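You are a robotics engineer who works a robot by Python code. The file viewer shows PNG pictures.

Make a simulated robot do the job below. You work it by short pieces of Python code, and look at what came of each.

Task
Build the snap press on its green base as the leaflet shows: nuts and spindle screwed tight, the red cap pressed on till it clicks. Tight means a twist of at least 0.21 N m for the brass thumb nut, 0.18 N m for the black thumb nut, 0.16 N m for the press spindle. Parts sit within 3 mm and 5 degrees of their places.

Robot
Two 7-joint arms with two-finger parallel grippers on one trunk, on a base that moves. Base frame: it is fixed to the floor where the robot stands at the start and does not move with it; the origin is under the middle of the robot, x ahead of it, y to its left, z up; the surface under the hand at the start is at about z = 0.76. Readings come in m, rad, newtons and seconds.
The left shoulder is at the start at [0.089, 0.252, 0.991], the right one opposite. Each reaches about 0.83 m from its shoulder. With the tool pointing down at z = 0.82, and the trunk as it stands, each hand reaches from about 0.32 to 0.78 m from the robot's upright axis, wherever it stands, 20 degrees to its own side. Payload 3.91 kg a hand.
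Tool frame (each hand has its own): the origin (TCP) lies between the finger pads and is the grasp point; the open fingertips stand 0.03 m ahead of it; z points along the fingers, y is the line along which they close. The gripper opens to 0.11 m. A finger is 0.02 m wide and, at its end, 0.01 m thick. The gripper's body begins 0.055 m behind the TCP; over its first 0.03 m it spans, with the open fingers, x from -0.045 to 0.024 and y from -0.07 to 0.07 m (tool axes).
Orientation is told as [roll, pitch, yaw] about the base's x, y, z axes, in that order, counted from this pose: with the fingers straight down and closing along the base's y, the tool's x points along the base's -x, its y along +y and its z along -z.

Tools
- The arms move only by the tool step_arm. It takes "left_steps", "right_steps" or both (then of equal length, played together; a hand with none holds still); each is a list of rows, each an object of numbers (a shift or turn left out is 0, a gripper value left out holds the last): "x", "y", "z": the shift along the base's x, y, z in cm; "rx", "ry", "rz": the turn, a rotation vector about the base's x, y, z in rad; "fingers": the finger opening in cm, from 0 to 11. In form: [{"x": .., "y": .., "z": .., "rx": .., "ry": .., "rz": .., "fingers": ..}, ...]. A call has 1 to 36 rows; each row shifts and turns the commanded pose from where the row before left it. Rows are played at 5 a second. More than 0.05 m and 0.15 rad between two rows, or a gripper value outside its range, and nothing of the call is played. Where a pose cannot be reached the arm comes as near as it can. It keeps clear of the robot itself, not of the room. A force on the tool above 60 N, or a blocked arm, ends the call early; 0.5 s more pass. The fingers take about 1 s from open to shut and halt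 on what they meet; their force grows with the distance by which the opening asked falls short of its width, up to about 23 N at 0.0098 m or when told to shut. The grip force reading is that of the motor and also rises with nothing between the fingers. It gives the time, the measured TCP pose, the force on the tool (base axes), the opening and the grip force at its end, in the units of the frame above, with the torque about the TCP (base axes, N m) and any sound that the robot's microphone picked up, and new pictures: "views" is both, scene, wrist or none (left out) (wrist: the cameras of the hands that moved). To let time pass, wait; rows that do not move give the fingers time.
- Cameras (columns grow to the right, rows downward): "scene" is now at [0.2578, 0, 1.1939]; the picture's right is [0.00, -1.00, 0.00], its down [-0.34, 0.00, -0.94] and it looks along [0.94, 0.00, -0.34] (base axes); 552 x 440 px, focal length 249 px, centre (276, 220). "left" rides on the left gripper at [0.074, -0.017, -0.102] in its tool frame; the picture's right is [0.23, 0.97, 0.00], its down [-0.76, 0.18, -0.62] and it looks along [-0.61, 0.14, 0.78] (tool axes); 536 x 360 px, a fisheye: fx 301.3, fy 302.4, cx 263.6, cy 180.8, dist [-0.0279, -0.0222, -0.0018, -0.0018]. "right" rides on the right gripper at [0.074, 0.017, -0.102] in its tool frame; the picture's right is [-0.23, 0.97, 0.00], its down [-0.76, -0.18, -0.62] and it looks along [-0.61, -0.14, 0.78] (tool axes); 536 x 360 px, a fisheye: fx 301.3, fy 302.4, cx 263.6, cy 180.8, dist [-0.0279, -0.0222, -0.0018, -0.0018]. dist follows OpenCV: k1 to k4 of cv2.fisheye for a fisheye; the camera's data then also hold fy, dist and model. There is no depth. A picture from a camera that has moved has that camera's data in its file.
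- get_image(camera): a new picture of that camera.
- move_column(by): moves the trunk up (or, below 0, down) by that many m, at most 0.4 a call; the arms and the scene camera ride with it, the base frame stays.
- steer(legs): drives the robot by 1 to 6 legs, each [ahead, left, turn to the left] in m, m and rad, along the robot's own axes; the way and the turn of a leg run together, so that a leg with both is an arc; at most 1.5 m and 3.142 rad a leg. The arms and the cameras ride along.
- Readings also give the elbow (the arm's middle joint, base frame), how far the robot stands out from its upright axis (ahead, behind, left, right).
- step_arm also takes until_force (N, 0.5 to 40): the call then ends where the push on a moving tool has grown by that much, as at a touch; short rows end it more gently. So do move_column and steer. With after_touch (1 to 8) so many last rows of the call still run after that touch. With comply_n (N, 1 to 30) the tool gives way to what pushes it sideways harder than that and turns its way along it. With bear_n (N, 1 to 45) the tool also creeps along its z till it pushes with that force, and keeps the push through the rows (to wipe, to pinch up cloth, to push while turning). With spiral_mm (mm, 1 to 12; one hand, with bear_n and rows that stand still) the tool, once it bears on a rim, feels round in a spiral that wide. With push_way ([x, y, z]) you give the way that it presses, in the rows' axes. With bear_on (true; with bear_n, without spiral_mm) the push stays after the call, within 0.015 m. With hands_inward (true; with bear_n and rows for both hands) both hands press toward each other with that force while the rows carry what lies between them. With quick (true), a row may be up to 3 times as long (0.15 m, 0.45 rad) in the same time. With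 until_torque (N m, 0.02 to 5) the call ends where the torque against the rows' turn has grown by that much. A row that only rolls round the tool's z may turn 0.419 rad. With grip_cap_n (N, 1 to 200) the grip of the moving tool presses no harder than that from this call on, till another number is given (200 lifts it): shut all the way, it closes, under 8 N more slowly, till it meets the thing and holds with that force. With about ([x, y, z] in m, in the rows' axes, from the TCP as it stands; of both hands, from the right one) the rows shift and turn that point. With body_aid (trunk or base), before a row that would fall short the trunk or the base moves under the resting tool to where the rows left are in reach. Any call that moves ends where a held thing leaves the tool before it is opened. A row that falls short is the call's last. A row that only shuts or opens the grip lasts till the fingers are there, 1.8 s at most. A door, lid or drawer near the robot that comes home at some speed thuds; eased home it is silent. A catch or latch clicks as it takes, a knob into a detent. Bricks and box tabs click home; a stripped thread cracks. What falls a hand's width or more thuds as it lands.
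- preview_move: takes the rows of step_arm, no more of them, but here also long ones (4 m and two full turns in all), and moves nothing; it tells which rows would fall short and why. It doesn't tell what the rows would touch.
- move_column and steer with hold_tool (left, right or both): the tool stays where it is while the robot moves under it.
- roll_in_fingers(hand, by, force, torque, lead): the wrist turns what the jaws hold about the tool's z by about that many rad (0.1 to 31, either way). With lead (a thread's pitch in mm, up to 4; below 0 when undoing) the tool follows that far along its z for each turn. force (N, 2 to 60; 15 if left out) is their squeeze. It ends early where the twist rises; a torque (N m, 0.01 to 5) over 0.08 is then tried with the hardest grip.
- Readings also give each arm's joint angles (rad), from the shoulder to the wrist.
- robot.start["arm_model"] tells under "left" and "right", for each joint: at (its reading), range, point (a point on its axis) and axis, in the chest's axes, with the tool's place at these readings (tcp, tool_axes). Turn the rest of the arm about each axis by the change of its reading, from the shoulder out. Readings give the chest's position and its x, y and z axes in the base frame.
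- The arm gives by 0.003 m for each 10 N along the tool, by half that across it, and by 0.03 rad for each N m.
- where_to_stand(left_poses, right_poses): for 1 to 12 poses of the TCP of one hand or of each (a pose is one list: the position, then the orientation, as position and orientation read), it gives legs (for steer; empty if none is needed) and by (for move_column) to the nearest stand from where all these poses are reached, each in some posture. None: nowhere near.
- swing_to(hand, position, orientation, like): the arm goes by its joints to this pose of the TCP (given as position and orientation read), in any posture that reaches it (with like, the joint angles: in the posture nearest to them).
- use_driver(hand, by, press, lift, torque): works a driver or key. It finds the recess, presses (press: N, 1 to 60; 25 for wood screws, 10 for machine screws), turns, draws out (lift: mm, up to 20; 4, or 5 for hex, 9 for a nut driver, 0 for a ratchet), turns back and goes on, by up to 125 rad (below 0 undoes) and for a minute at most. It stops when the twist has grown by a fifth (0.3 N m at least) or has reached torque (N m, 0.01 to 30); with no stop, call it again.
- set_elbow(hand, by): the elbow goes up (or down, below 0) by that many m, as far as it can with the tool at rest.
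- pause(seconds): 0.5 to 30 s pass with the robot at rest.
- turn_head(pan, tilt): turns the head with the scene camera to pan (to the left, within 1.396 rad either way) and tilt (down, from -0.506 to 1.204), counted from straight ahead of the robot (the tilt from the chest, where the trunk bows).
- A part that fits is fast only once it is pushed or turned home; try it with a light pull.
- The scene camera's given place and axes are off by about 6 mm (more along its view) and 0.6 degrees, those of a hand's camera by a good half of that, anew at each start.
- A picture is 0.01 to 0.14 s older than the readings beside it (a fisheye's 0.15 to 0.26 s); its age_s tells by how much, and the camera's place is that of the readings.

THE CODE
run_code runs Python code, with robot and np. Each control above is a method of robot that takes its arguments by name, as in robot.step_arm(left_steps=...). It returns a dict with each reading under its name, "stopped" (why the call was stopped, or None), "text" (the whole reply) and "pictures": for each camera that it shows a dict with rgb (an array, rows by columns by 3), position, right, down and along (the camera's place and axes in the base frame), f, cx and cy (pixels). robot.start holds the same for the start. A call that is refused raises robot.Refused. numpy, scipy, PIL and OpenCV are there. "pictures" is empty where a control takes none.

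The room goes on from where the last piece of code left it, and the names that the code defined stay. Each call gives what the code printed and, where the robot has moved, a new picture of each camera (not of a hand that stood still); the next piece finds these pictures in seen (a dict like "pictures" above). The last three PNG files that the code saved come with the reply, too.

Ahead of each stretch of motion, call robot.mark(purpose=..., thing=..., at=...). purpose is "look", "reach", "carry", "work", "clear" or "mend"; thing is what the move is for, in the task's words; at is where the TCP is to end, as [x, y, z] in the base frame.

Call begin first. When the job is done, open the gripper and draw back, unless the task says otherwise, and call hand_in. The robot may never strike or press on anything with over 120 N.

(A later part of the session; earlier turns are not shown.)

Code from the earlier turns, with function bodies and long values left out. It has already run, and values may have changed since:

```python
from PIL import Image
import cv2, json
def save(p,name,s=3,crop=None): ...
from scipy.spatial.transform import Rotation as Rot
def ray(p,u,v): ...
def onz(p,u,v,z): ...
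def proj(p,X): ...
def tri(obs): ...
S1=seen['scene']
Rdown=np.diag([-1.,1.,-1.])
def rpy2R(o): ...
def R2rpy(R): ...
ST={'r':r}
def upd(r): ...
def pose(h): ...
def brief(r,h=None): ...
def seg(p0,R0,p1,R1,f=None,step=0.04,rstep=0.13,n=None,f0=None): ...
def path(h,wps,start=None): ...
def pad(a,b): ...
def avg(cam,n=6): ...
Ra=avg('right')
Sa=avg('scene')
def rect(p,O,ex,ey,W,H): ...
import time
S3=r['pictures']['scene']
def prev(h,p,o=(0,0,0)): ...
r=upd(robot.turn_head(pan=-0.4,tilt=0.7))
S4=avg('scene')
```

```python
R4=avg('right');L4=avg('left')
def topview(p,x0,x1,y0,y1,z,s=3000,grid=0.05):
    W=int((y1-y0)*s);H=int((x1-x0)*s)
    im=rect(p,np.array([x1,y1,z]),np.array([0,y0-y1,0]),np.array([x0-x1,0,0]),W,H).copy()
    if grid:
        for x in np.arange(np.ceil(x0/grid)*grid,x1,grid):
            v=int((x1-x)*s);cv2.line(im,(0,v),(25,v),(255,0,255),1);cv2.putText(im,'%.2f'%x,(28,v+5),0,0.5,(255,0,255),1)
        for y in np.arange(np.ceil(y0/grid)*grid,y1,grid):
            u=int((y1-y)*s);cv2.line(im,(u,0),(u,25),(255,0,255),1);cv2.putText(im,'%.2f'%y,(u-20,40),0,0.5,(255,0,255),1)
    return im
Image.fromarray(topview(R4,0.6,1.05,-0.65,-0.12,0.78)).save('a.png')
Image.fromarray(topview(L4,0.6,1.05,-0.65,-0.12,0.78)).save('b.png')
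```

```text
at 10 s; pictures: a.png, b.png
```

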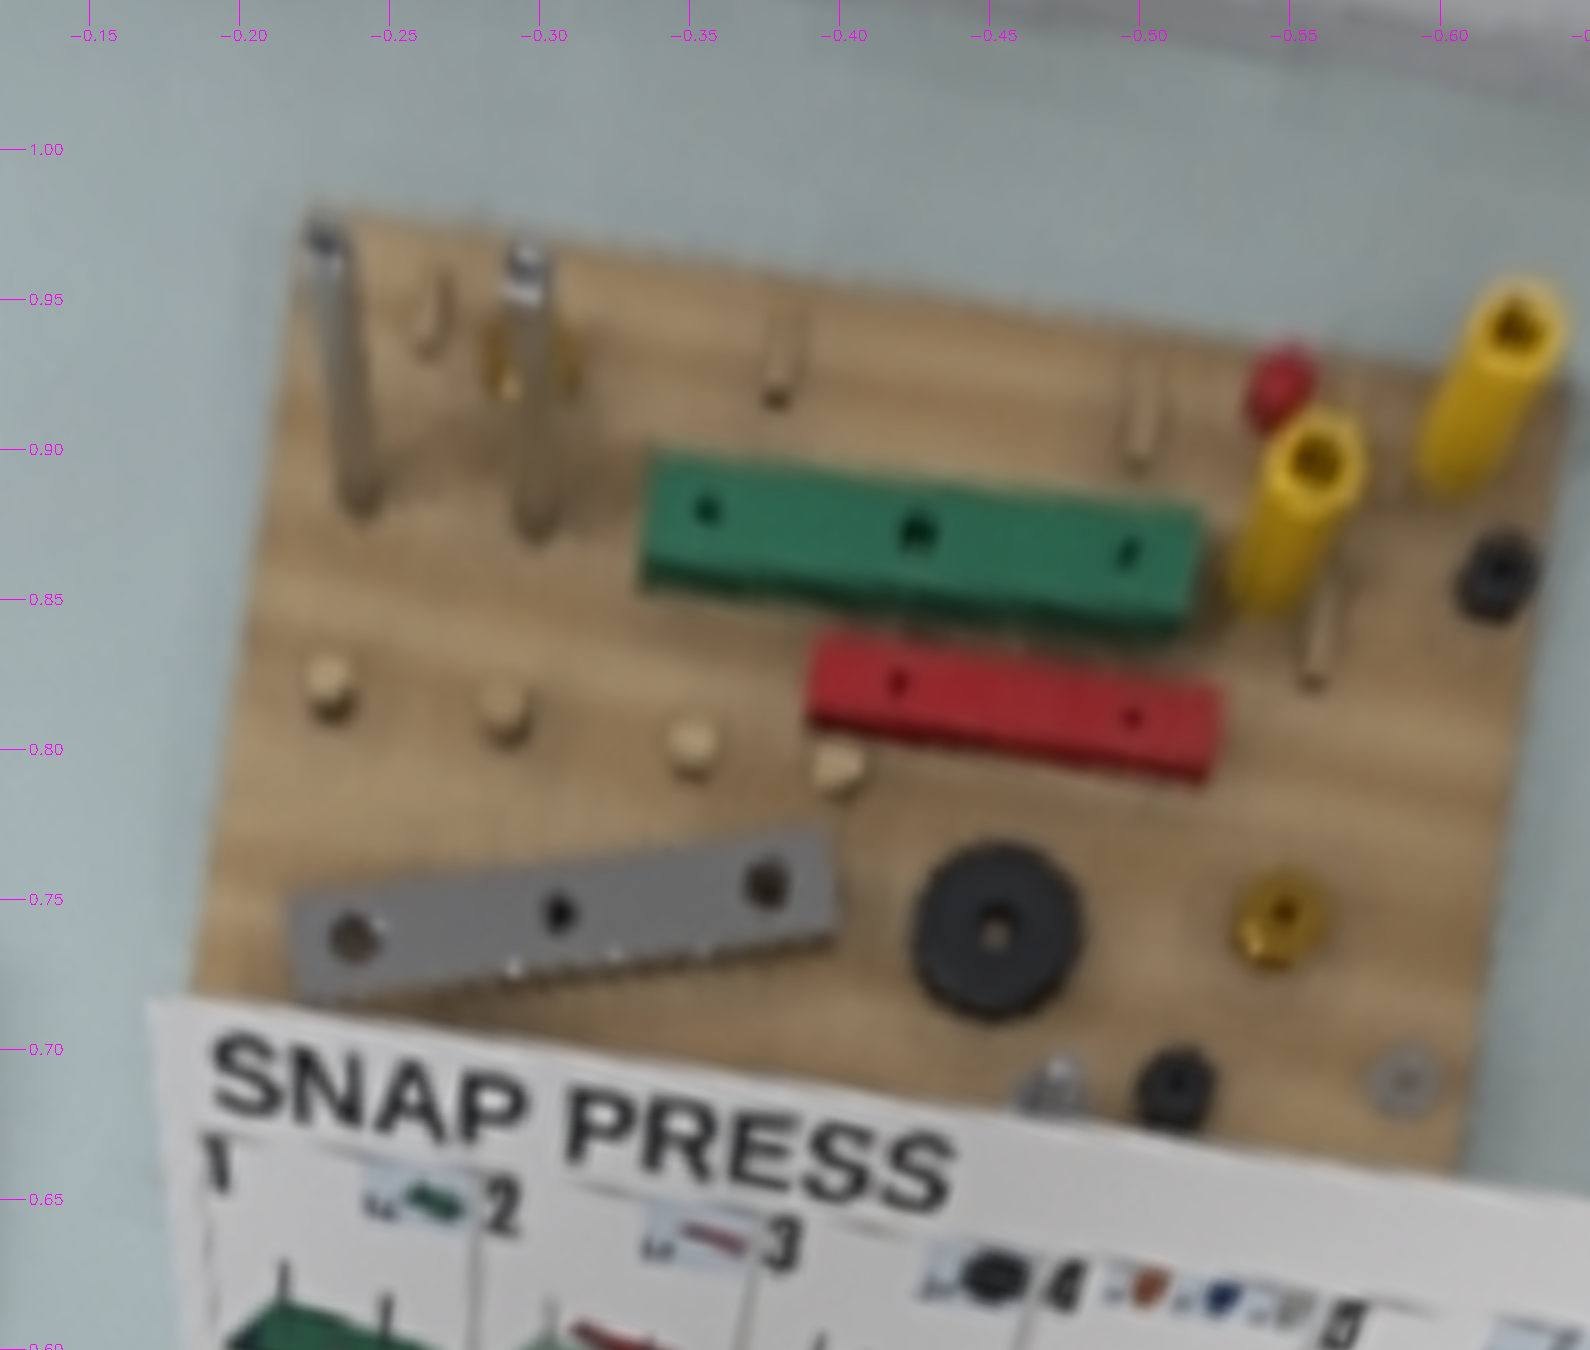

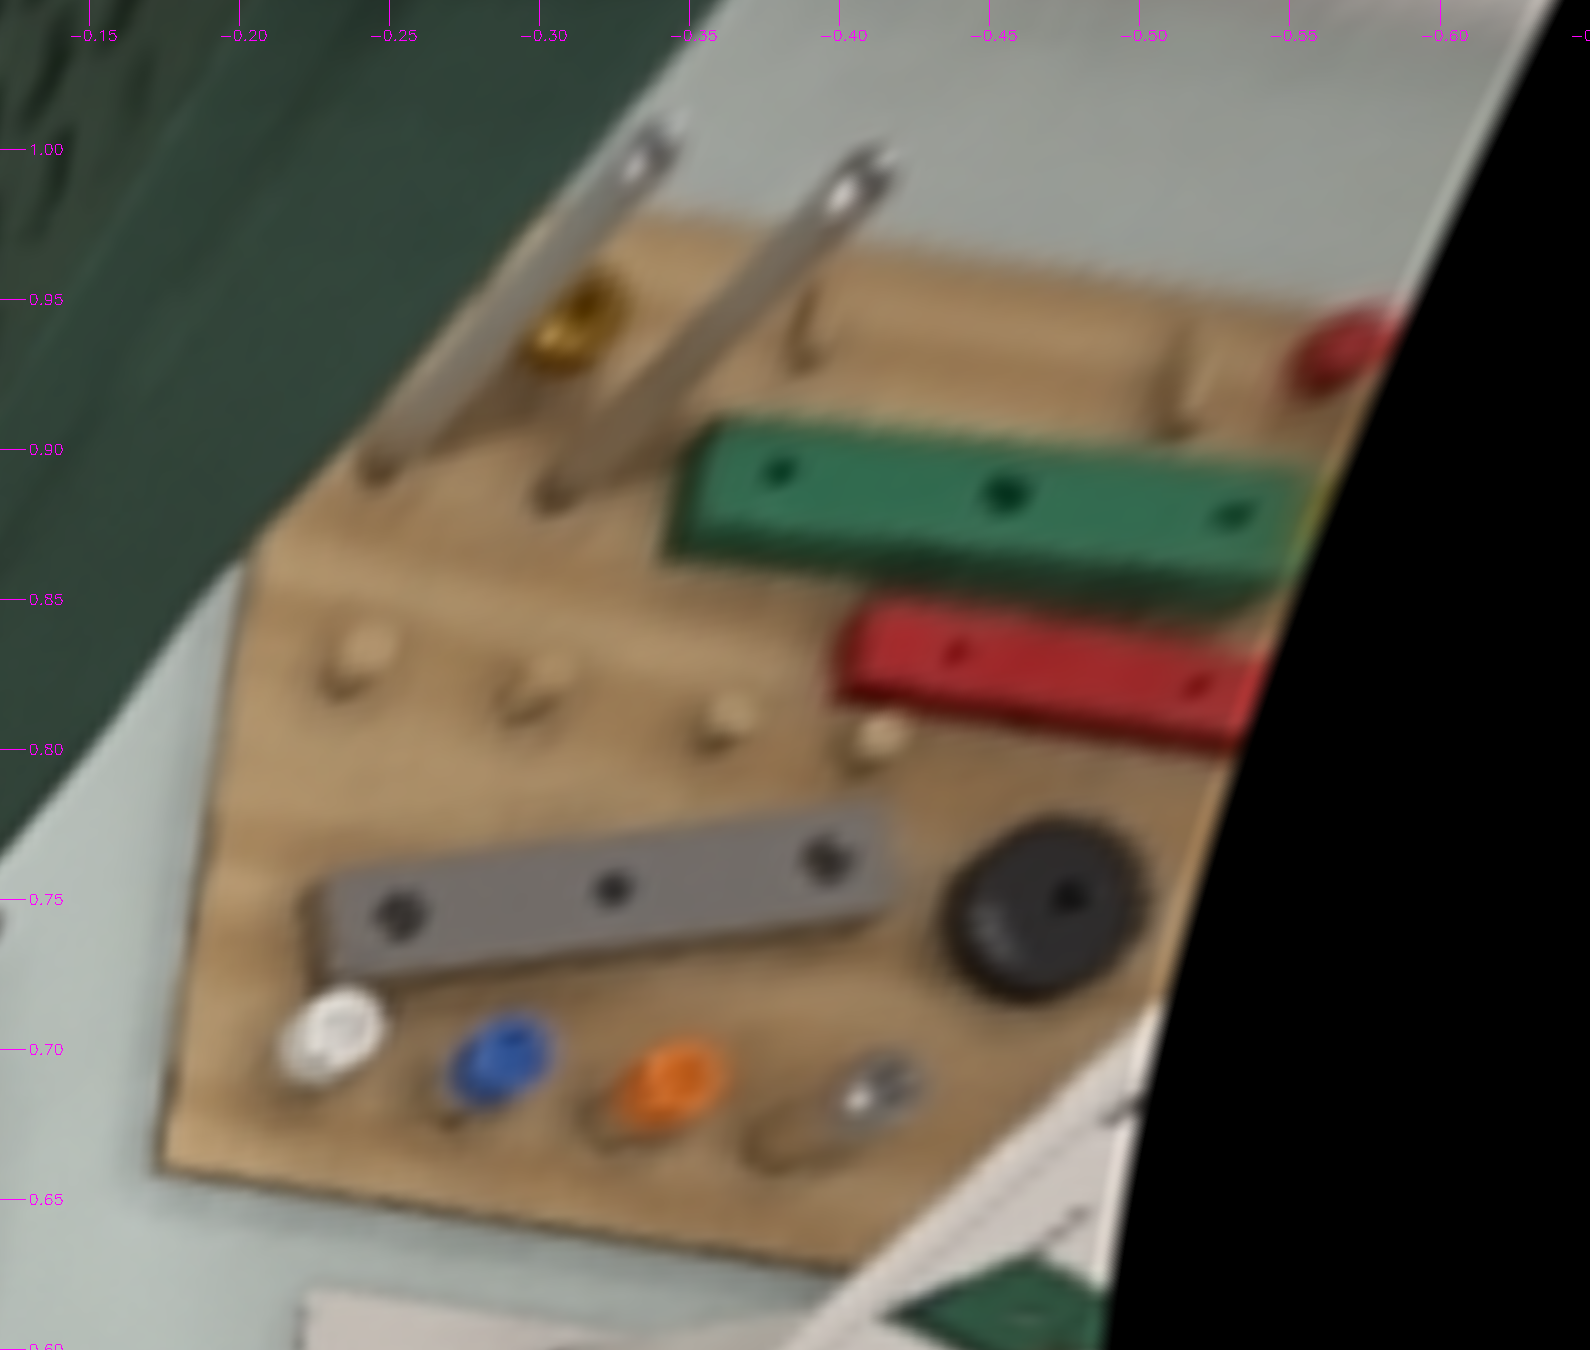

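```python
from scipy.optimize import least_squares
AM=robot.start['arm_model']
def fk(h,q,chest=None,axes=None):
    m=AM[h];T=np.eye(4);pts=[]
    for i in range(7):
        a=np.array(m['axis'][i]);a=a/np.linalg.norm(a);p=np.array(m['point'][i])
        pts.append((T@np.r_[p,1])[:3])
        Rm=Rot.from_rotvec(a*(q[i]-m['at'][i])).as_matrix()
        Ti=np.eye(4);Ti[:3,:3]=Rm;Ti[:3,3]=p-Rm@p
        T=T@Ti
    tcp=(T@np.r_[m['tcp'],1])[:3];Rt=T[:3,:3]@np.array(m['tool_axes']).T
    pts=np.array(pts)
    if chest is None:
        chest=np.array(ST['r']['chest position']);axes=np.array(ST['r']['chest axes']).T
    return chest+axes@tcp,axes@Rt,chest+pts@axes.T
r=ST['r']
for h in('left','right'):
    p,Rm,pts=fk(h,r[h+'_joint angles']);print(p,r[h+'_position'],R2rpy(Rm),pts[3],r[h+'_elbow']);print(pts)
print(np.linalg.norm(pts[3]-pts[1]),np.linalg.norm(pts[5]-pts[3]))
# leaflet corners refined
TL,e=tri([(S4,838/3,601/3),(R4,348,118),(Sa,452/3,437/3),(Ra,379,180),(S1,394,236)]);print(TL,e)
TR,e=tri([(S4,1321/3,528/3),(R4,127,135),(Sa,1003/3,310/3),(Ra,88.5,198)]);print(TR,e)
print(onz(S4,525/3,1319/3,0),onz(S4,1297/3,1075/3,0),onz(S4,162/3,1205/3,0.76),onz(S4,1650/3,808/3,0.76))
print('low shelf corner',tri([(S4,487/3,1265/3),(S3,630/3,688/3)]))
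print('mid shelf corner',tri([(S4,433/3,1222/3),(S3,585/3,628/3)]))
```

```text
[0.4189 0.2497 1.2802] [0.42, 0.25, 1.2819] [ 0.0014  0.0015 -0.0012] [0.2557 0.4677 1.3256] [0.2557, 0.4688, 1.325]
[[0.0543 0.1819 1.1689]
 [0.0543 0.2519 1.1689]
 [0.11   0.3229 1.2117]
 [0.2557 0.4677 1.3256]
 [0.3204 0.4108 1.3816]
 [0.4192 0.2494 1.4702]
 [0.4191 0.2495 1.4152]]
[ 0.3988 -0.3306  1.3912] [0.3989, -0.3304, 1.3899] [-0.0003 -0.0004 -0.0005] [ 0.14   -0.4251  1.4417] [0.1444, -0.4246, 1.44]
[[ 0.0543 -0.1821  1.1689]
 [ 0.0543 -0.2521  1.1689]
 [ 0.0726 -0.3088  1.249 ]
 [ 0.14   -0.4251  1.4417]
 [ 0.2221 -0.4087  1.5013]
 [ 0.3986 -0.3306  1.5811]
 [ 0.3986 -0.3306  1.5261]]
0.3341866519935863 0.30865526421637157
[ 0.5849 -0.217   1.0297] [0.0043, 0.0035, 0.0057, 0.0059, 0.0017]
[ 0.5186 -0.6159  1.0359] [0.0029, 0.0031, 0.0031, 0.0045]
[0.5287 0.2688 0.    ] [ 0.3459 -0.9655  0.    ] [0.4853 0.3117 0.76  ] [ 0.2986 -0.9708  0.76  ]
low shelf corner (array([ 0.6225,  0.3242, -0.0396]), [0.0016, 0.0016])
mid shelf corner (array([0.5805, 0.2909, 0.3002]), [0.001, 0.001])
at 10 s; pictures: none, as the robot has not moved
```

```python
Lr=path('left',[dict(p=[0.42,0.2,1.12],o=[0,0.15,-1.7])])
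t=robot.preview_move(left_steps=Lr)['text'];print(t)
if t.startswith('every'):
    robot.mark(purpose="look",thing="gap between the robot's base and the table",at=[0.42,0.2,1.12])
    r=upd(robot.step_arm(left_steps=Lr));brief(r,'left')
    L5=avg('left');save(L5,'a.png',3)
```

```text
every row is in reach
left p [0.4186 0.2002 1.1186] o [-0.003  0.153 -1.708] F [-0.2, 0.4, 0.3] T [0.02, 0.03, -0.02] w 0.1099 g 0.2
   q [2.414, 0.74, -1.649, 2.011, 1.885, -1.77, -0.445] elbow [0.2984, 0.4531, 1.2737]
t 13.1 stopped None ["left joints allow a turn about the tool's z of: [2.618, -3.665]"]
at 13 s; pictures: scene, left, a.png
```

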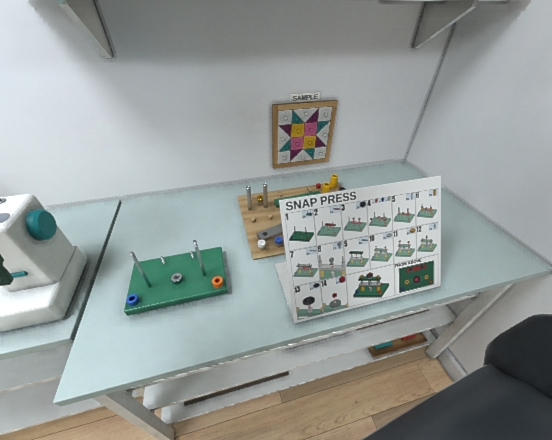

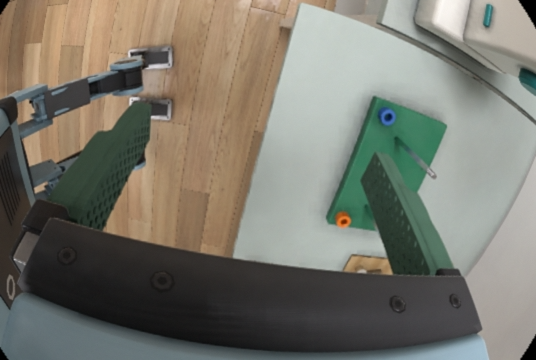

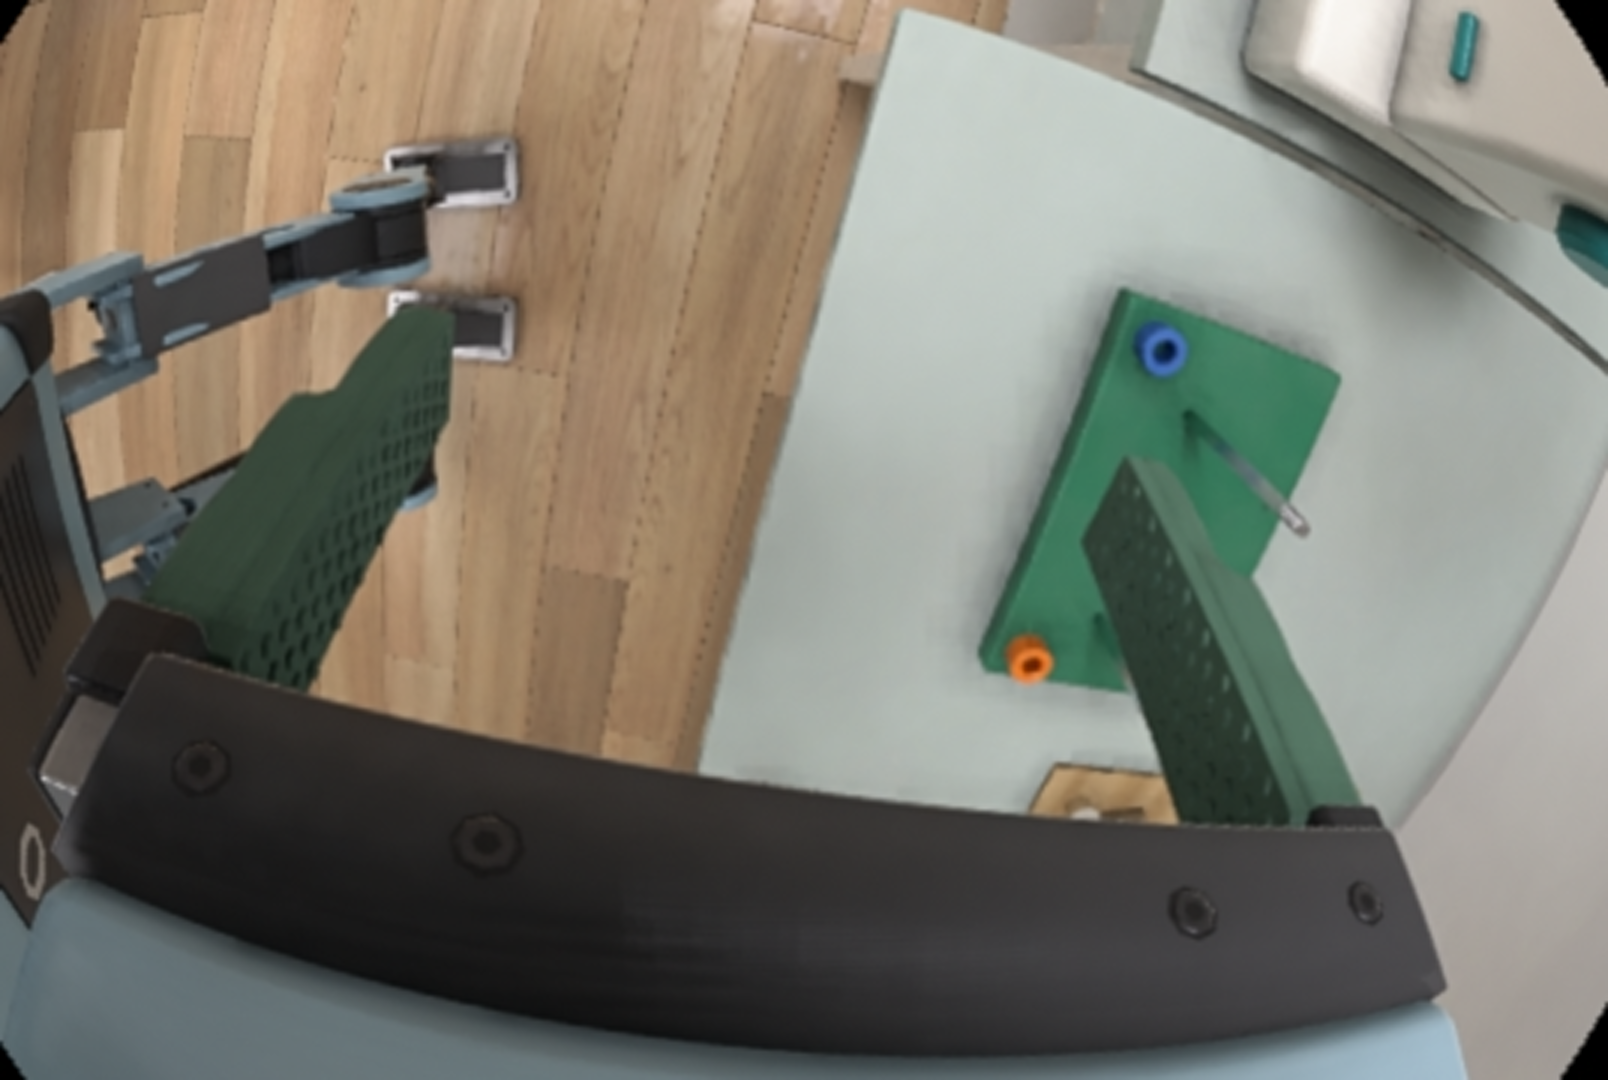

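```python
for n,(u,v) in dict(lf_fo=(515,140),lf_fi=(517,203),lf_back=(385,152),rf_fi=(515,298),rf_fo=(513,360)).items(): print(n,onz(L5,u/3,v/3,0.02))
for z in (0.35,0.4,0.45,0.5): print('knee',onz(L5,428/3,235/3,z),onz(L5,436/3,480/3,z))
for z in (0.7,0.8,0.9): print('pelvis',onz(L5,50/3,340/3,z),onz(L5,110/3,600/3,z))
print('edge',onz(L5,900/3,10/3,0.76),onz(L5,700/3,770/3,0.76))
TH=-0.1446;EX=np.array([np.cos(TH),np.sin(TH),0]);EY=np.array([-np.sin(TH),np.cos(TH),0]);O_T=np.array([0.44,0,0])
def Rz(a): return Rot.from_euler('z',a).as_matrix()
def chest_for(x,y,hd,dz):
    # dz from start height
    c=np.array([0.0731+(0.0364-0.0731)*dz/0.18,0,1.0032+(1.1768-1.0032)*dz/0.18]);b=0.632+(0.411-0.632)*dz/0.18
    return np.array([x,y,0])+Rz(hd)@c,Rz(hd)@Rot.from_euler('y',b).as_matrix()
def segdist(a,b,c,d):
    t=np.linspace(0,1,25)[:,None];P=a+t*(b-a);e=d-c
    s=np.clip((P-c)@e/(e@e),0,1)[:,None];D=P-(c+s*e)
    dist=np.linalg.norm(D,axis=1);i=dist.argmin()
    return dist[i]*(1 if D[i,2]>0 or s[i,0] in(0,1) else -1)
def leafclear(pts):
    return min(segdist(pts[1],pts[3],TL,TR),segdist(pts[3],pts[5],TL,TR))
lo=np.array(AM['right']['range'])[:,0];hi=np.array(AM['right']['range'])[:,1]
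def ik(h,p,Rm,ch,ax,q0,w=0.01):
    def f(q):
        a,b,pts=fk(h,q,ch,ax)
        return np.r_[a-p,0.2*Rot.from_matrix(b@Rm.T).as_rotvec(),w*0.1*(q-q0)]
    s=least_squares(f,np.clip(q0,lo+1e-3,hi-1e-3),bounds=(lo,hi));q=s.x
    a,b,pts=fk(h,q,ch,ax);return q,np.linalg.norm(s.fun[:6]),pts
targets=dict(white=(0.69,-0.21,0.825),updie=(0.665,-0.38,0.83),nut1=(0.685,-0.51,0.805),washer=(0.69,-0.59,0.802),washer2=(0.63,-0.56,0.802),brass=(0.93,-0.295,0.805),cap=(0.915,-0.545,0.805),spring=(0.895,-0.60,0.84),nut2=(0.855,-0.615,0.805),blue=(0.64,0.155,0.84),postL=(0.665,0.115,1.08),postLlow=(0.665,0.115,0.86),studL=(0.73,0.075,0.83),postR=(0.645,-0.025,1.08))
def best_elbow(S,W):
    d=np.linalg.norm(W-S);a,b=0.3342,0.3087
    if d>a+b: return None,d
    u=(W-S)/d;l=(a*a-b*b+d*d)/(2*d);rr=np.sqrt(a*a-l*l);up=np.array([0,0,1.])-u[2]*u;up/=np.linalg.norm(up)
    return S+l*u+rr*up,d
res=[]
for dax in (-0.20,-0.23):
 for dz in (0.12,0.18,0.24):
  for hd in (0.2,0.5,0.8,1.1):
    best=None
    for yy in np.arange(-0.35,0.1,0.02):
        c=O_T+dax*EX+yy*EY;ch,ax=chest_for(c[0],c[1],hd+TH,dz);S=ch+ax@np.array([0.02,-0.252,0])
        ds=[];cl=[]
        for k,t in targets.items():
            W=np.array(t)+[0,0,0.19];E,d=best_elbow(S,W);ds.append(d)
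            if E is not None: cl.append(min(segdist(S,E,TL,TR),segdist(E,W,TL,TR)))
        if best is None or max(ds)<best[0]: best=(max(ds),min(cl),yy,S)
    print(dax,dz,hd,'maxd %.3f clear %.3f yy %.2f'%best[:3],best[3])
```

```text
lf_fo [0.0879 0.1546 0.02  ]
lf_fi [0.0932 0.0658 0.02  ]
lf_back [-0.1065  0.1444  0.02  ]
rf_fi [ 0.0912 -0.071   0.02  ]
rf_fo [ 0.0869 -0.1639  0.02  ]
knee [0.0835 0.0849 0.35  ] [ 0.0772 -0.195   0.35  ]
knee [0.1022 0.0946 0.4   ] [ 0.0962 -0.1694  0.4   ]
knee [0.1208 0.1043 0.45  ] [ 0.1152 -0.1439  0.45  ]
knee [0.1394 0.114  0.5   ] [ 0.1342 -0.1183  0.5   ]
pelvis [-0.1458  0.0933  0.7   ] [-0.1441 -0.1503  0.7   ]
pelvis [-0.0408  0.1239  0.8   ] [-0.0395 -0.0738  0.8   ]
pelvis [0.0642 0.1545 0.9   ] [0.0652 0.0026 0.9   ]
edge [0.4779 0.2982 0.76  ] [ 0.4029 -0.2056  0.76  ]
-0.2 0.12 0.2 maxd 0.649 clear 0.071 yy -0.17 [ 0.2978 -0.3873  1.1096]
-0.2 0.12 0.5 maxd 0.592 clear 0.093 yy -0.17 [ 0.3675 -0.3526  1.1096]
-0.2 0.12 0.8 maxd 0.550 clear 0.097 yy -0.21 [ 0.418  -0.3383  1.1096]
-0.2 0.12 1.1 maxd 0.529 clear -0.106 yy -0.27 [ 0.4472 -0.3297  1.1096]
-0.2 0.18 0.2 maxd 0.673 clear 0.075 yy -0.15 [ 0.2891 -0.3682  1.1688]
-0.2 0.18 0.5 maxd 0.614 clear 0.096 yy -0.17 [ 0.3566 -0.3566  1.1688]
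-0.2 0.18 0.8 maxd 0.571 clear -0.106 yy -0.21 [ 0.4088 -0.3454  1.1688]
-0.2 0.18 1.1 maxd 0.551 clear -0.148 yy -0.27 [ 0.4405 -0.3391  1.1688]
-0.2 0.24 0.2 maxd 0.701 clear 0.089 yy -0.15 [ 0.2774 -0.3688  1.228 ]
-0.2 0.24 0.5 maxd 0.642 clear 0.098 yy -0.17 [ 0.3456 -0.3607  1.228 ]
-0.2 0.24 0.8 maxd 0.598 clear -0.147 yy -0.21 [ 0.3995 -0.3525  1.228 ]
-0.2 0.24 1.1 maxd 0.574 clear -0.149 yy -0.25 [ 0.4367 -0.3289  1.228 ]
-0.23 0.12 0.2 maxd 0.678 clear 0.042 yy -0.17 [ 0.2681 -0.383   1.1096]
-0.23 0.12 0.5 maxd 0.617 clear 0.089 yy -0.19 [ 0.3349 -0.368   1.1096]
-0.23 0.12 0.8 maxd 0.575 clear 0.095 yy -0.23 [ 0.3854 -0.3538  1.1096]
-0.23 0.12 1.1 maxd 0.554 clear 0.097 yy -0.29 [ 0.4147 -0.3451  1.1096]
-0.23 0.18 0.2 maxd 0.701 clear 0.083 yy -0.17 [ 0.2565 -0.3837  1.1688]
-0.23 0.18 0.5 maxd 0.640 clear 0.091 yy -0.19 [ 0.324  -0.3721  1.1688]
-0.23 0.18 0.8 maxd 0.596 clear 0.099 yy -0.23 [ 0.3762 -0.3609  1.1688]
-0.23 0.18 1.1 maxd 0.573 clear -0.106 yy -0.27 [ 0.4109 -0.3348  1.1688]
-0.23 0.24 0.2 maxd 0.729 clear 0.084 yy -0.17 [ 0.2448 -0.3843  1.228 ]
-0.23 0.24 0.5 maxd 0.667 clear 0.095 yy -0.19 [ 0.3131 -0.3762  1.228 ]
-0.23 0.24 0.8 maxd 0.622 clear -0.106 yy -0.23 [ 0.367 -0.368  1.228]
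-0.23 0.24 1.1 maxd 0.596 clear -0.147 yy -0.27 [ 0.4041 -0.3444  1.228 ]
at 13 s; pictures: none, as the robot has not moved
```

```python
def ik_sw(h,p,Rm,ch,ax,q0,sw=0.0):
    S=ch+ax@np.array([0.02,-0.252 if h=='right' else 0.252,0]);W=np.array(p)-0.19*Rm[:,2]
    E,d=best_elbow(S,W)
    if E is None: return None,d,None
    u=(W-S)/d;E=S+Rot.from_rotvec(u*sw).apply(E-S)
    def f(q):
        a,b,pts=fk(h,q,ch,ax)
        return np.r_[a-p,0.2*Rot.from_matrix(b@Rm.T).as_rotvec(),0.05*(pts[3]-E)]
    s=least_squares(f,np.clip(q0,lo+1e-3,hi-1e-3),bounds=(lo,hi));q=s.x
    return q,np.linalg.norm(s.fun[:6]),fk(h,q,ch,ax)[2]
for q0 in ([2.4,0.7,1.5,1.4,-2.0,-1.6,0],[2.4,0.7,-1.5,1.4,2.0,-1.6,0],[2.4,0.7,1.0,1.4,0.5,1.6,0],[2.4,0.7,-1.0,1.4,0.5,1.6,0]):
    c=O_T-0.2*EX-0.2*EY;ch,ax=chest_for(c[0],c[1],0.7+TH,0.16)
    q,e,pts=ik_sw('right',np.array([0.8,-0.45,0.81]),rpy2R([0,0,0]),ch,ax,np.array(q0),0.3)
    print(q,e,pts[3])
```

```text
[ 2.5696  0.493   2.5656  1.8164 -2.3544 -0.3619 -0.9016] 0.0007214287752384716 [ 0.7031 -0.364   1.2802]
[-0.3265  2.2658 -0.3585  1.816   2.2934 -0.3797  0.4702] 2.2062409259733303e-07 [ 0.6719 -0.4899  1.2779]
[2.5692 0.4924 2.5656 1.8167 0.7887 0.3621 2.2392] 0.0007223600921561023 [ 0.7031 -0.3637  1.2801]
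[-0.3264  2.2658 -0.3588  1.8166 -0.8489  0.3792 -2.6707] 1.3616500823910097e-07 [ 0.6719 -0.4899  1.2779]
at 13 s; pictures: none, as the robot has not moved
```

```python
def rotm(a,t):
    K=np.array([[0,-a[2],a[1]],[a[2],0,-a[0]],[-a[1],a[0],0]]);return np.eye(3)+np.sin(t)*K+(1-np.cos(t))*K@K
MD={h:dict(ax=np.array(AM[h]['axis'])/np.linalg.norm(AM[h]['axis'],axis=1)[:,None],pt=np.array(AM[h]['point']),at=np.array(AM[h]['at']),tcp=np.array(AM[h]['tcp']),Rt=Rot.from_matrix(np.array(AM[h]['tool_axes']).T).as_matrix()) for h in AM}
def fkj(h,q,ch,ax):
    m=MD[h];Rm=ax.copy();t=ch.copy();P=np.zeros((7,3));A=np.zeros((7,3))
    for i in range(7):
        P[i]=Rm@m['pt'][i]+t;A[i]=Rm@m['ax'][i]
        Ri=rotm(m['ax'][i],q[i]-m['at'][i]);t=t+Rm@(m['pt'][i]-Ri@m['pt'][i]);Rm=Rm@Ri
    p=Rm@m['tcp']+t
    J=np.vstack([np.cross(A,p-P).T,A.T])
    return p,Rm@m['Rt'],P,A,J
def track(h,q,p1,R1,ch,ax,n=None,Eaim=None):
    q=np.array(q,float);p0,R0_,P,A,J=fkj(h,q,ch,ax)
    rv=Rot.from_matrix(R1@R0_.T).as_rotvec()
    if n is None:n=int(max(np.linalg.norm(p1-p0)/0.02,np.linalg.norm(rv)/0.1))+1
    out=[]
    for k in list(range(1,n+1))+[n,n]:
        pt=p0+(p1-p0)*k/n;Rt=rotm(rv/(np.linalg.norm(rv)+1e-12),np.linalg.norm(rv)*k/n)@R0_
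        for it in range(2):
            p,Rm,P,A,J=fkj(h,q,ch,ax)
            e=np.r_[pt-p,Rot.from_matrix(Rt@Rm.T).as_rotvec()]
            free=np.ones(7,bool)
            for _ in range(3):
                Jf=J*free;dq=Jf.T@np.linalg.solve(Jf@Jf.T+1e-5*np.eye(6),e)
                bad=((q+dq>hi)|(q+dq<lo))&free
                if not bad.any():break
                free&=~bad
            dq*=min(1,0.3/(np.abs(dq).max()+1e-9));q=np.clip(q+dq,lo,hi)
        out.append((q.copy(),P.copy()))
    p,Rm,P,A,J=fkj(h,q,ch,ax)
    return q,np.linalg.norm(p-p1),out
def segd(a,b):
    t=np.linspace(0,1,20)[:,None];P=a+t*(b-a);e=TR-TL
    s=np.clip((P-TL)@e/(e@e),0,1)[:,None];D=P-(TL+s*e);return np.linalg.norm(D,axis=1).min()
def clearP(P): return min(segd(P[1],P[3]),segd(P[3],P[5]))
# check min-norm model against the first right-hand move
ch0=np.array([0.0731,0.0004,1.0032]);ax0=np.array(robot.start['chest axes']).T
print(track('right',robot.start['right_joint angles'],np.array([0.4001,-0.3284,1.211]),Rdown,ch0,ax0)[0],'actual [0.48, 2.464, 0.737, 1.449, 2.485, -1.977, 0.503]')
print(track('left',robot.start['left_joint angles'],np.array([0.419,0.2505,1.0999]),Rdown,ch0,ax0)[0],'actual [2.861, 0.85, -1.47, 1.799, 2.182, -2.016, 1.117]')
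ch1=np.array([0.0364,-0.0001,1.1768]);ax1=np.array(ST['r']['chest axes']).T
print(track('left',[2.635, 0.792, -1.522, 1.676, 2.124, -2.011, 1.021],np.array([0.4186,0.2002,1.1186]),rpy2R([0,0.153,-1.708]),ch1,ax1)[0],'actual [2.414, 0.74, -1.649, 2.011, 1.885, -1.77, -0.445]')
print(ST['r']['chest position'],ST['r']['chest axes'])
t0=time.time()
for dax in (-0.20,):
 for dz in (0.12,0.18):
  for hd in (0.8,1.1,1.4):
   for yy in (-0.3,-0.24,-0.18):
    c=O_T+dax*EX+yy*EY;ch,ax=chest_for(c[0],c[1],hd+TH,dz)
    hub=np.array([0.72,-0.2,0.98])
    q,e,pts=ik_sw('right',hub,rpy2R([0,0,0]),ch,ax,np.array([-0.3,2.3,-0.3,1.8,2.3,-0.4,0.4]),0.2)
    es=[];cl=[];mj=[];j2=[]
    for k,t in targets.items():
        t=np.array(t);q1,e1,o1=track('right',q,np.r_[t[:2],max(t[2],0.98)],Rdown,ch,ax);q2,e2,o2=track('right',q1,t,Rdown,ch,ax)
        es.append(e2);cl.append(min(clearP(P) for _,P in o1+o2));j2.append(q2[1])
    bad=[k for k,e in zip(targets,es) if e>0.002]
    print(dax,dz,hd,yy,'clear %.3f'%min(cl),list(targets)[int(np.argmin(cl))],'j2 %.2f %.2f'%(min(j2),max(j2)),bad)
print(time.time()-t0)
```

```text
[ 0.4802  2.4667  0.7365  1.446   2.4865 -1.9785  0.5029] actual [0.48, 2.464, 0.737, 1.449, 2.485, -1.977, 0.503]
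[ 2.8767  0.85   -1.4888  1.8021  2.1854 -2.0071  1.1118] actual [2.861, 0.85, -1.47, 1.799, 2.182, -2.016, 1.117]
[ 2.2564  0.7423 -1.4595  2.0131  1.821  -1.8874 -0.4132] actual [2.414, 0.74, -1.649, 2.011, 1.885, -1.77, -0.445]
[0.0364, -0.0014, 1.1756] [[0.9159, 0.0001, -0.4014], [0.0, 1.0, 0.0002], [0.4014, -0.0001, 0.9159]]
-0.2 0.12 0.8 -0.3 clear 0.075 washer2 j2 1.75 2.57 ['blue', 'postL', 'postLlow', 'studL', 'postR']
-0.2 0.12 0.8 -0.24 clear 0.035 washer2 j2 1.70 2.57 ['blue', 'postL', 'postLlow', 'studL', 'postR']
-0.2 0.12 0.8 -0.18 clear 0.005 washer2 j2 1.74 2.57 ['blue', 'postL', 'postLlow', 'studL']
-0.2 0.12 1.1 -0.3 clear 0.021 nut1 j2 1.95 2.57 ['updie', 'washer', 'washer2', 'blue', 'postL', 'postLlow']
-0.2 0.12 1.1 -0.24 clear 0.004 nut1 j2 1.93 2.57 ['updie', 'nut1', 'washer', 'washer2', 'blue']
-0.2 0.12 1.1 -0.18 clear 0.001 nut1 j2 1.91 2.57 ['white', 'updie', 'nut1', 'washer', 'washer2']
-0.2 0.12 1.4 -0.3 clear 0.005 nut2 j2 1.99 2.57 ['updie', 'nut1', 'washer', 'washer2', 'nut2']
-0.2 0.12 1.4 -0.24 clear 0.001 nut2 j2 2.07 2.57 ['white', 'updie', 'nut1', 'washer', 'washer2', 'nut2']
-0.2 0.12 1.4 -0.18 clear 0.001 nut2 j2 1.07 2.57 ['white', 'updie', 'nut1', 'washer', 'washer2']
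-0.2 0.18 0.8 -0.3 clear 0.094 washer2 j2 1.51 2.57 ['blue', 'postL', 'postLlow', 'studL', 'postR']
-0.2 0.18 0.8 -0.24 clear 0.089 washer2 j2 1.67 2.57 ['blue', 'postL', 'postLlow', 'studL', 'postR']
-0.2 0.18 0.8 -0.18 clear 0.030 washer2 j2 1.42 2.57 ['blue', 'postL', 'postLlow', 'studL']
-0.2 0.18 1.1 -0.3 clear 0.081 washer2 j2 1.80 2.57 ['blue', 'postL', 'postLlow', 'studL']
-0.2 0.18 1.1 -0.24 clear 0.089 washer2 j2 1.82 2.57 ['blue']
-0.2 0.18 1.1 -0.18 clear 0.066 updie j2 1.77 2.57 []
-0.2 0.18 1.4 -0.3 clear 0.100 washer2 j2 1.86 2.57 ['washer2']
-0.2 0.18 1.4 -0.24 clear 0.104 updie j2 1.66 2.56 []
-0.2 0.18 1.4 -0.18 clear 0.016 nut2 j2 1.17 2.57 ['washer', 'washer2', 'postR']
16.449864625930786
at 13 s; pictures: none, as the robot has not moved
```

```python
def ik_e(h,p,Rm,ch,ax,q0,sw):
    S=ch+ax@np.array([0.02,-0.252 if h=='right' else 0.252,0]);W=np.array(p)-0.19*Rm[:,2]
    E,d=best_elbow(S,W)
    if E is None: return None,d,None
    u=(W-S)/d;E=S+rotm(u,sw)@(E-S);q=np.array(q0,float)
    for it in range(40):
        a,b,P,A,J=fkj(h,q,ch,ax)
        Je=np.zeros((3,7));Je[:,:3]=np.cross(A[:3],P[3]-P[:3]).T
        e=np.r_[p-a,0.2*Rot.from_matrix(Rm@b.T).as_rotvec(),0.3*(E-P[3])];JJ=np.vstack([J[:3],0.2*J[3:],0.3*Je])
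        dq=np.linalg.solve(JJ.T@JJ+1e-5*np.eye(7),JJ.T@e);m=np.abs(dq).max();q+=dq*min(1,0.4/(m+1e-9))
        if m<1e-3:break
    return q,np.linalg.norm(e),P
def swivel(P):
    S,E,W=P[1],P[3],P[5];u=(W-S)/np.linalg.norm(W-S);up=np.array([0,0,1.])-u[2]*u;up/=np.linalg.norm(up);v=E-S;v=v-(v@u)*u
    return np.arctan2(np.cross(up,v)@u,up@v)
sws=np.arange(-0.8,1.21,0.2)
print(' '*10,' '.join('%4.1f'%s for s in sws))
for dax,dz,hd,yy in [(-0.21,0.18,1.15,-0.2),(-0.22,0.18,1.35,-0.24),(-0.21,0.18,1.55,-0.28)]:
    c=O_T+dax*EX+yy*EY;ch,ax=chest_for(c[0],c[1],hd+TH,dz);print(dax,dz,hd,yy,c,'S',ch+ax@np.array([0.02,-0.252,0]))
    for k,t in targets.items():
        row=[];q0=np.array([-0.0,2.3,-0.3,1.6,2.3,-0.6,0.4])
        for sw in sws:
            q,e,P=ik_e('right',np.array(t),Rdown,ch,ax,q0,sw)
            if q is None: row.append(' far');continue
            v=[i+1 for i in (0,1,2,3,5) if q[i]<lo[i] or q[i]>hi[i]]
            row.append('  j%d'%v[0] if v else '%4d'%(1000*clearP(P)))
            if abs(sw)<0.01: qq=q
        print('%-10s'%k,' '.join(row),qq.round(2))
```

```text
-0.8 -0.6 -0.4 -0.2 -0.0  0.2  0.4  0.6  0.8  1.0  1.2
-0.21 0.18 1.15 -0.2 [ 0.2034 -0.1677  0.    ] S [ 0.4455 -0.2564  1.1688]
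white        j2   j2   j2   j2  106  106  106  106  106  106  105 [-0.42  2.47 -0.51  2.39  0.   -0.26  3.33]
updie       106  106  106  106  106  106  105  102   97   87   68 [ 0.33  2.15 -1.47  2.39 -0.   -0.24  2.63]
nut1        151  150  149  146  141  135  125  112   95   j2   j2 [ 0.84  2.12 -2.06  2.03  3.15 -0.04 -0.82]
washer      156  166  162  157  149  140  127  112   93   j2   j2 [ 1.07  2.14 -2.31  1.78  3.14 -0.23 -0.94]
washer2     109  108  105  101   96   88   78   j2   j2   j2   j2 [ 1.11  2.23 -2.39  2.    3.15 -0.05 -1.03]
brass       153  160  165  167  167  166  163  158  150  139  124 [-0.49  2.16 -0.58  1.47  3.14 -0.46 -0.08]
cap         139  145  150  153  154  153  151  145  137  125  110 [ 0.35  1.79 -1.51  1.1   3.14 -0.69 -0.55]
spring      145  151  156  159  160  160  158  154  146  135  119 [ 0.72  1.85 -1.89  1.06  3.14 -0.78 -0.65]
nut2        140  147  152  155  157  157  154  149  139  124  103 [ 0.98  1.85 -2.16  1.14  3.14 -0.67 -0.72]
blue         j2   j2   j2   j2   j2   j2   j2   j2   j2   j2  142 [-0.66  3.25  0.06  1.66  3.14 -0.4   1.13]
postL        j2   j2   j2   j2   j2   j2   j2   j2   j2  188  182 [-0.07  3.16  0.03  1.81  3.14 -0.85  1.04]
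postLlow     j2   j2   j2   j2   j2   j2   j2   j2   j2  162  146 [-0.58  3.17  0.02  1.79  3.14 -0.36  1.04]
studL        j2   j2   j2   j2   j2   j2   j2   j2  165  152  137 [-0.66  3.02 -0.07  1.73  3.14 -0.34  0.86]
postR        j2   j2   j2   j2   j2   j2   j2   j2  190  189  182 [ 0.23  3.12 -0.14  2.28  3.14 -0.68  0.86]
-0.22 0.18 1.35 -0.24 [ 0.1877 -0.2058  0.    ] S [ 0.4426 -0.2447  1.1688]
white        j2   j2   j2  106  106  106  106  106  106  105  104 [-0.25  2.31 -0.76  2.38 -0.   -0.26  3.28]
updie       106  106  106  106  106  106  104  101   95   j2   j2 [ 0.68  2.18 -1.89  2.36 -0.   -0.21  2.6 ]
nut1        151  150  148  145  140  133  123   j2   j2   j2   j2 [ 1.11  2.23 -2.39  1.99  3.15 -0.07 -0.84]
washer      156   j3   j3   j3   j3  138  125   j2   j2   j2   j2 [ 1.29  2.28 -2.58  1.74  3.14 -0.27 -0.95]
washer2     109   j3   j3   j3   j3   j3   j2   j2   j2   j2   j2 [ 1.29  2.37 -2.62  1.96  0.    0.09  2.11]
brass       153  160  165  168  168  167  164  159  150  139  123 [-0.21  2.   -0.91  1.45  3.14 -0.47 -0.1 ]
cap         136  143  147  150  152  151  148  143  134  123  107 [ 1.2   1.85 -2.38  1.03  3.14 -0.73 -0.57]
spring      142  149  153  156  158  158  155  150  143  131  116 [ 1.29  1.95 -2.49  0.99  3.14 -0.82 -0.67]
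nut2        137   j3   j3   j3   j3   j3  151  146  136  121  100 [ 1.44  1.99 -2.64  1.07  3.14 -0.71 -0.73]
blue         j2   j2   j2   j2   j2   j2   j2   j2  174  161  144 [-0.65  3.06 -0.05  1.7   3.14 -0.38  1.11]
postL        j2   j2   j2   j2   j2   j2   j2   j2  193  191  184 [-0.04  3.06 -0.17  1.84  3.14 -0.84  1.02]
postLlow     j2   j2   j2   j2   j2   j2   j2  186  176  163  147 [-0.56  2.99 -0.11  1.83  3.14 -0.34  1.02]
studL        j2   j2   j2   j2   j2   j2  184  177  166  153  137 [-0.63  2.82 -0.18  1.76  3.14 -0.32  0.84]
postR        j2   j2   j2   j2   j2   j2   j2   j2  193  192  185 [ 0.26  3.08 -0.37  2.31  3.14 -0.67  0.83]
-0.21 0.18 1.55 -0.28 [ 0.1918 -0.2468  0.    ] S [ 0.4494 -0.2343  1.1688]
white        j2  106  106  106  106  106  106  106  106  105  104 [ 0.01  2.18 -1.09  2.41 -0.   -0.28  3.24]
updie       106  106  106  106  106  106  104   j2   j2   j2   j2 [ 0.97  2.28 -2.26  2.36 -0.   -0.21  2.55]
nut1        151   j3   j3   j3   j3   j3   j2   j2   j2   j2   j2 [ 1.29  2.4  -2.63  1.98  0.    0.08  2.28]
washer       j3   j3   j3   j3   j3   j2   j2   j2   j2   j2   j2 [ 1.42  2.46 -2.77  1.72  3.14 -0.28 -0.98]
washer2      j3   j3   j3   j3   j3   j2   j2   j2   j2   j2   j2 [ 1.4   2.56 -2.79  1.94  0.    0.11  2.08]
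brass       153  160  165  167  168  167  164  159  151  139  124 [ 0.31  1.93 -1.46  1.47  3.14 -0.46 -0.13]
cap          j3   j3   j3   j3   j3   j3  148  143  135  123  108 [ 1.53  2.03 -2.74  1.03  3.14 -0.73 -0.59]
spring       j3   j3   j3   j3   j3   j3  154  150  142  131  116 [ 1.54  2.14 -2.76  0.98  3.14 -0.82 -0.69]
nut2         j3   j3   j3   j3   j3   j3   j3  145  135   j2   j2 [ 1.62  2.19 -2.85  1.06  3.14 -0.72 -0.75]
blue         j2   j2   j2   j2   j2   j2   j2  183  174  161  146 [-0.62  2.89 -0.15  1.76  3.14 -0.34  1.12]
postL        j2   j2   j2   j2   j2   j2   j2  190  190  188  182 [ 0.01  2.98 -0.36  1.9   3.14 -0.82  1.02]
postLlow     j2   j2   j2   j2   j2   j2  189  184  175  163  147 [-0.52  2.83 -0.23  1.88  3.14 -0.3   1.02]
studL        j2   j2   j2   j2   j2  188  183  176  166  153  138 [-0.57  2.65 -0.31  1.81  3.14 -0.28  0.83]
postR        j2   j2   j2   j2   j2   j2   j2   j2  190  189  183 [ 0.3   3.07 -0.58  2.35  3.14 -0.66  0.82]
at 13 s; pictures: none, as the robot has not moved
```

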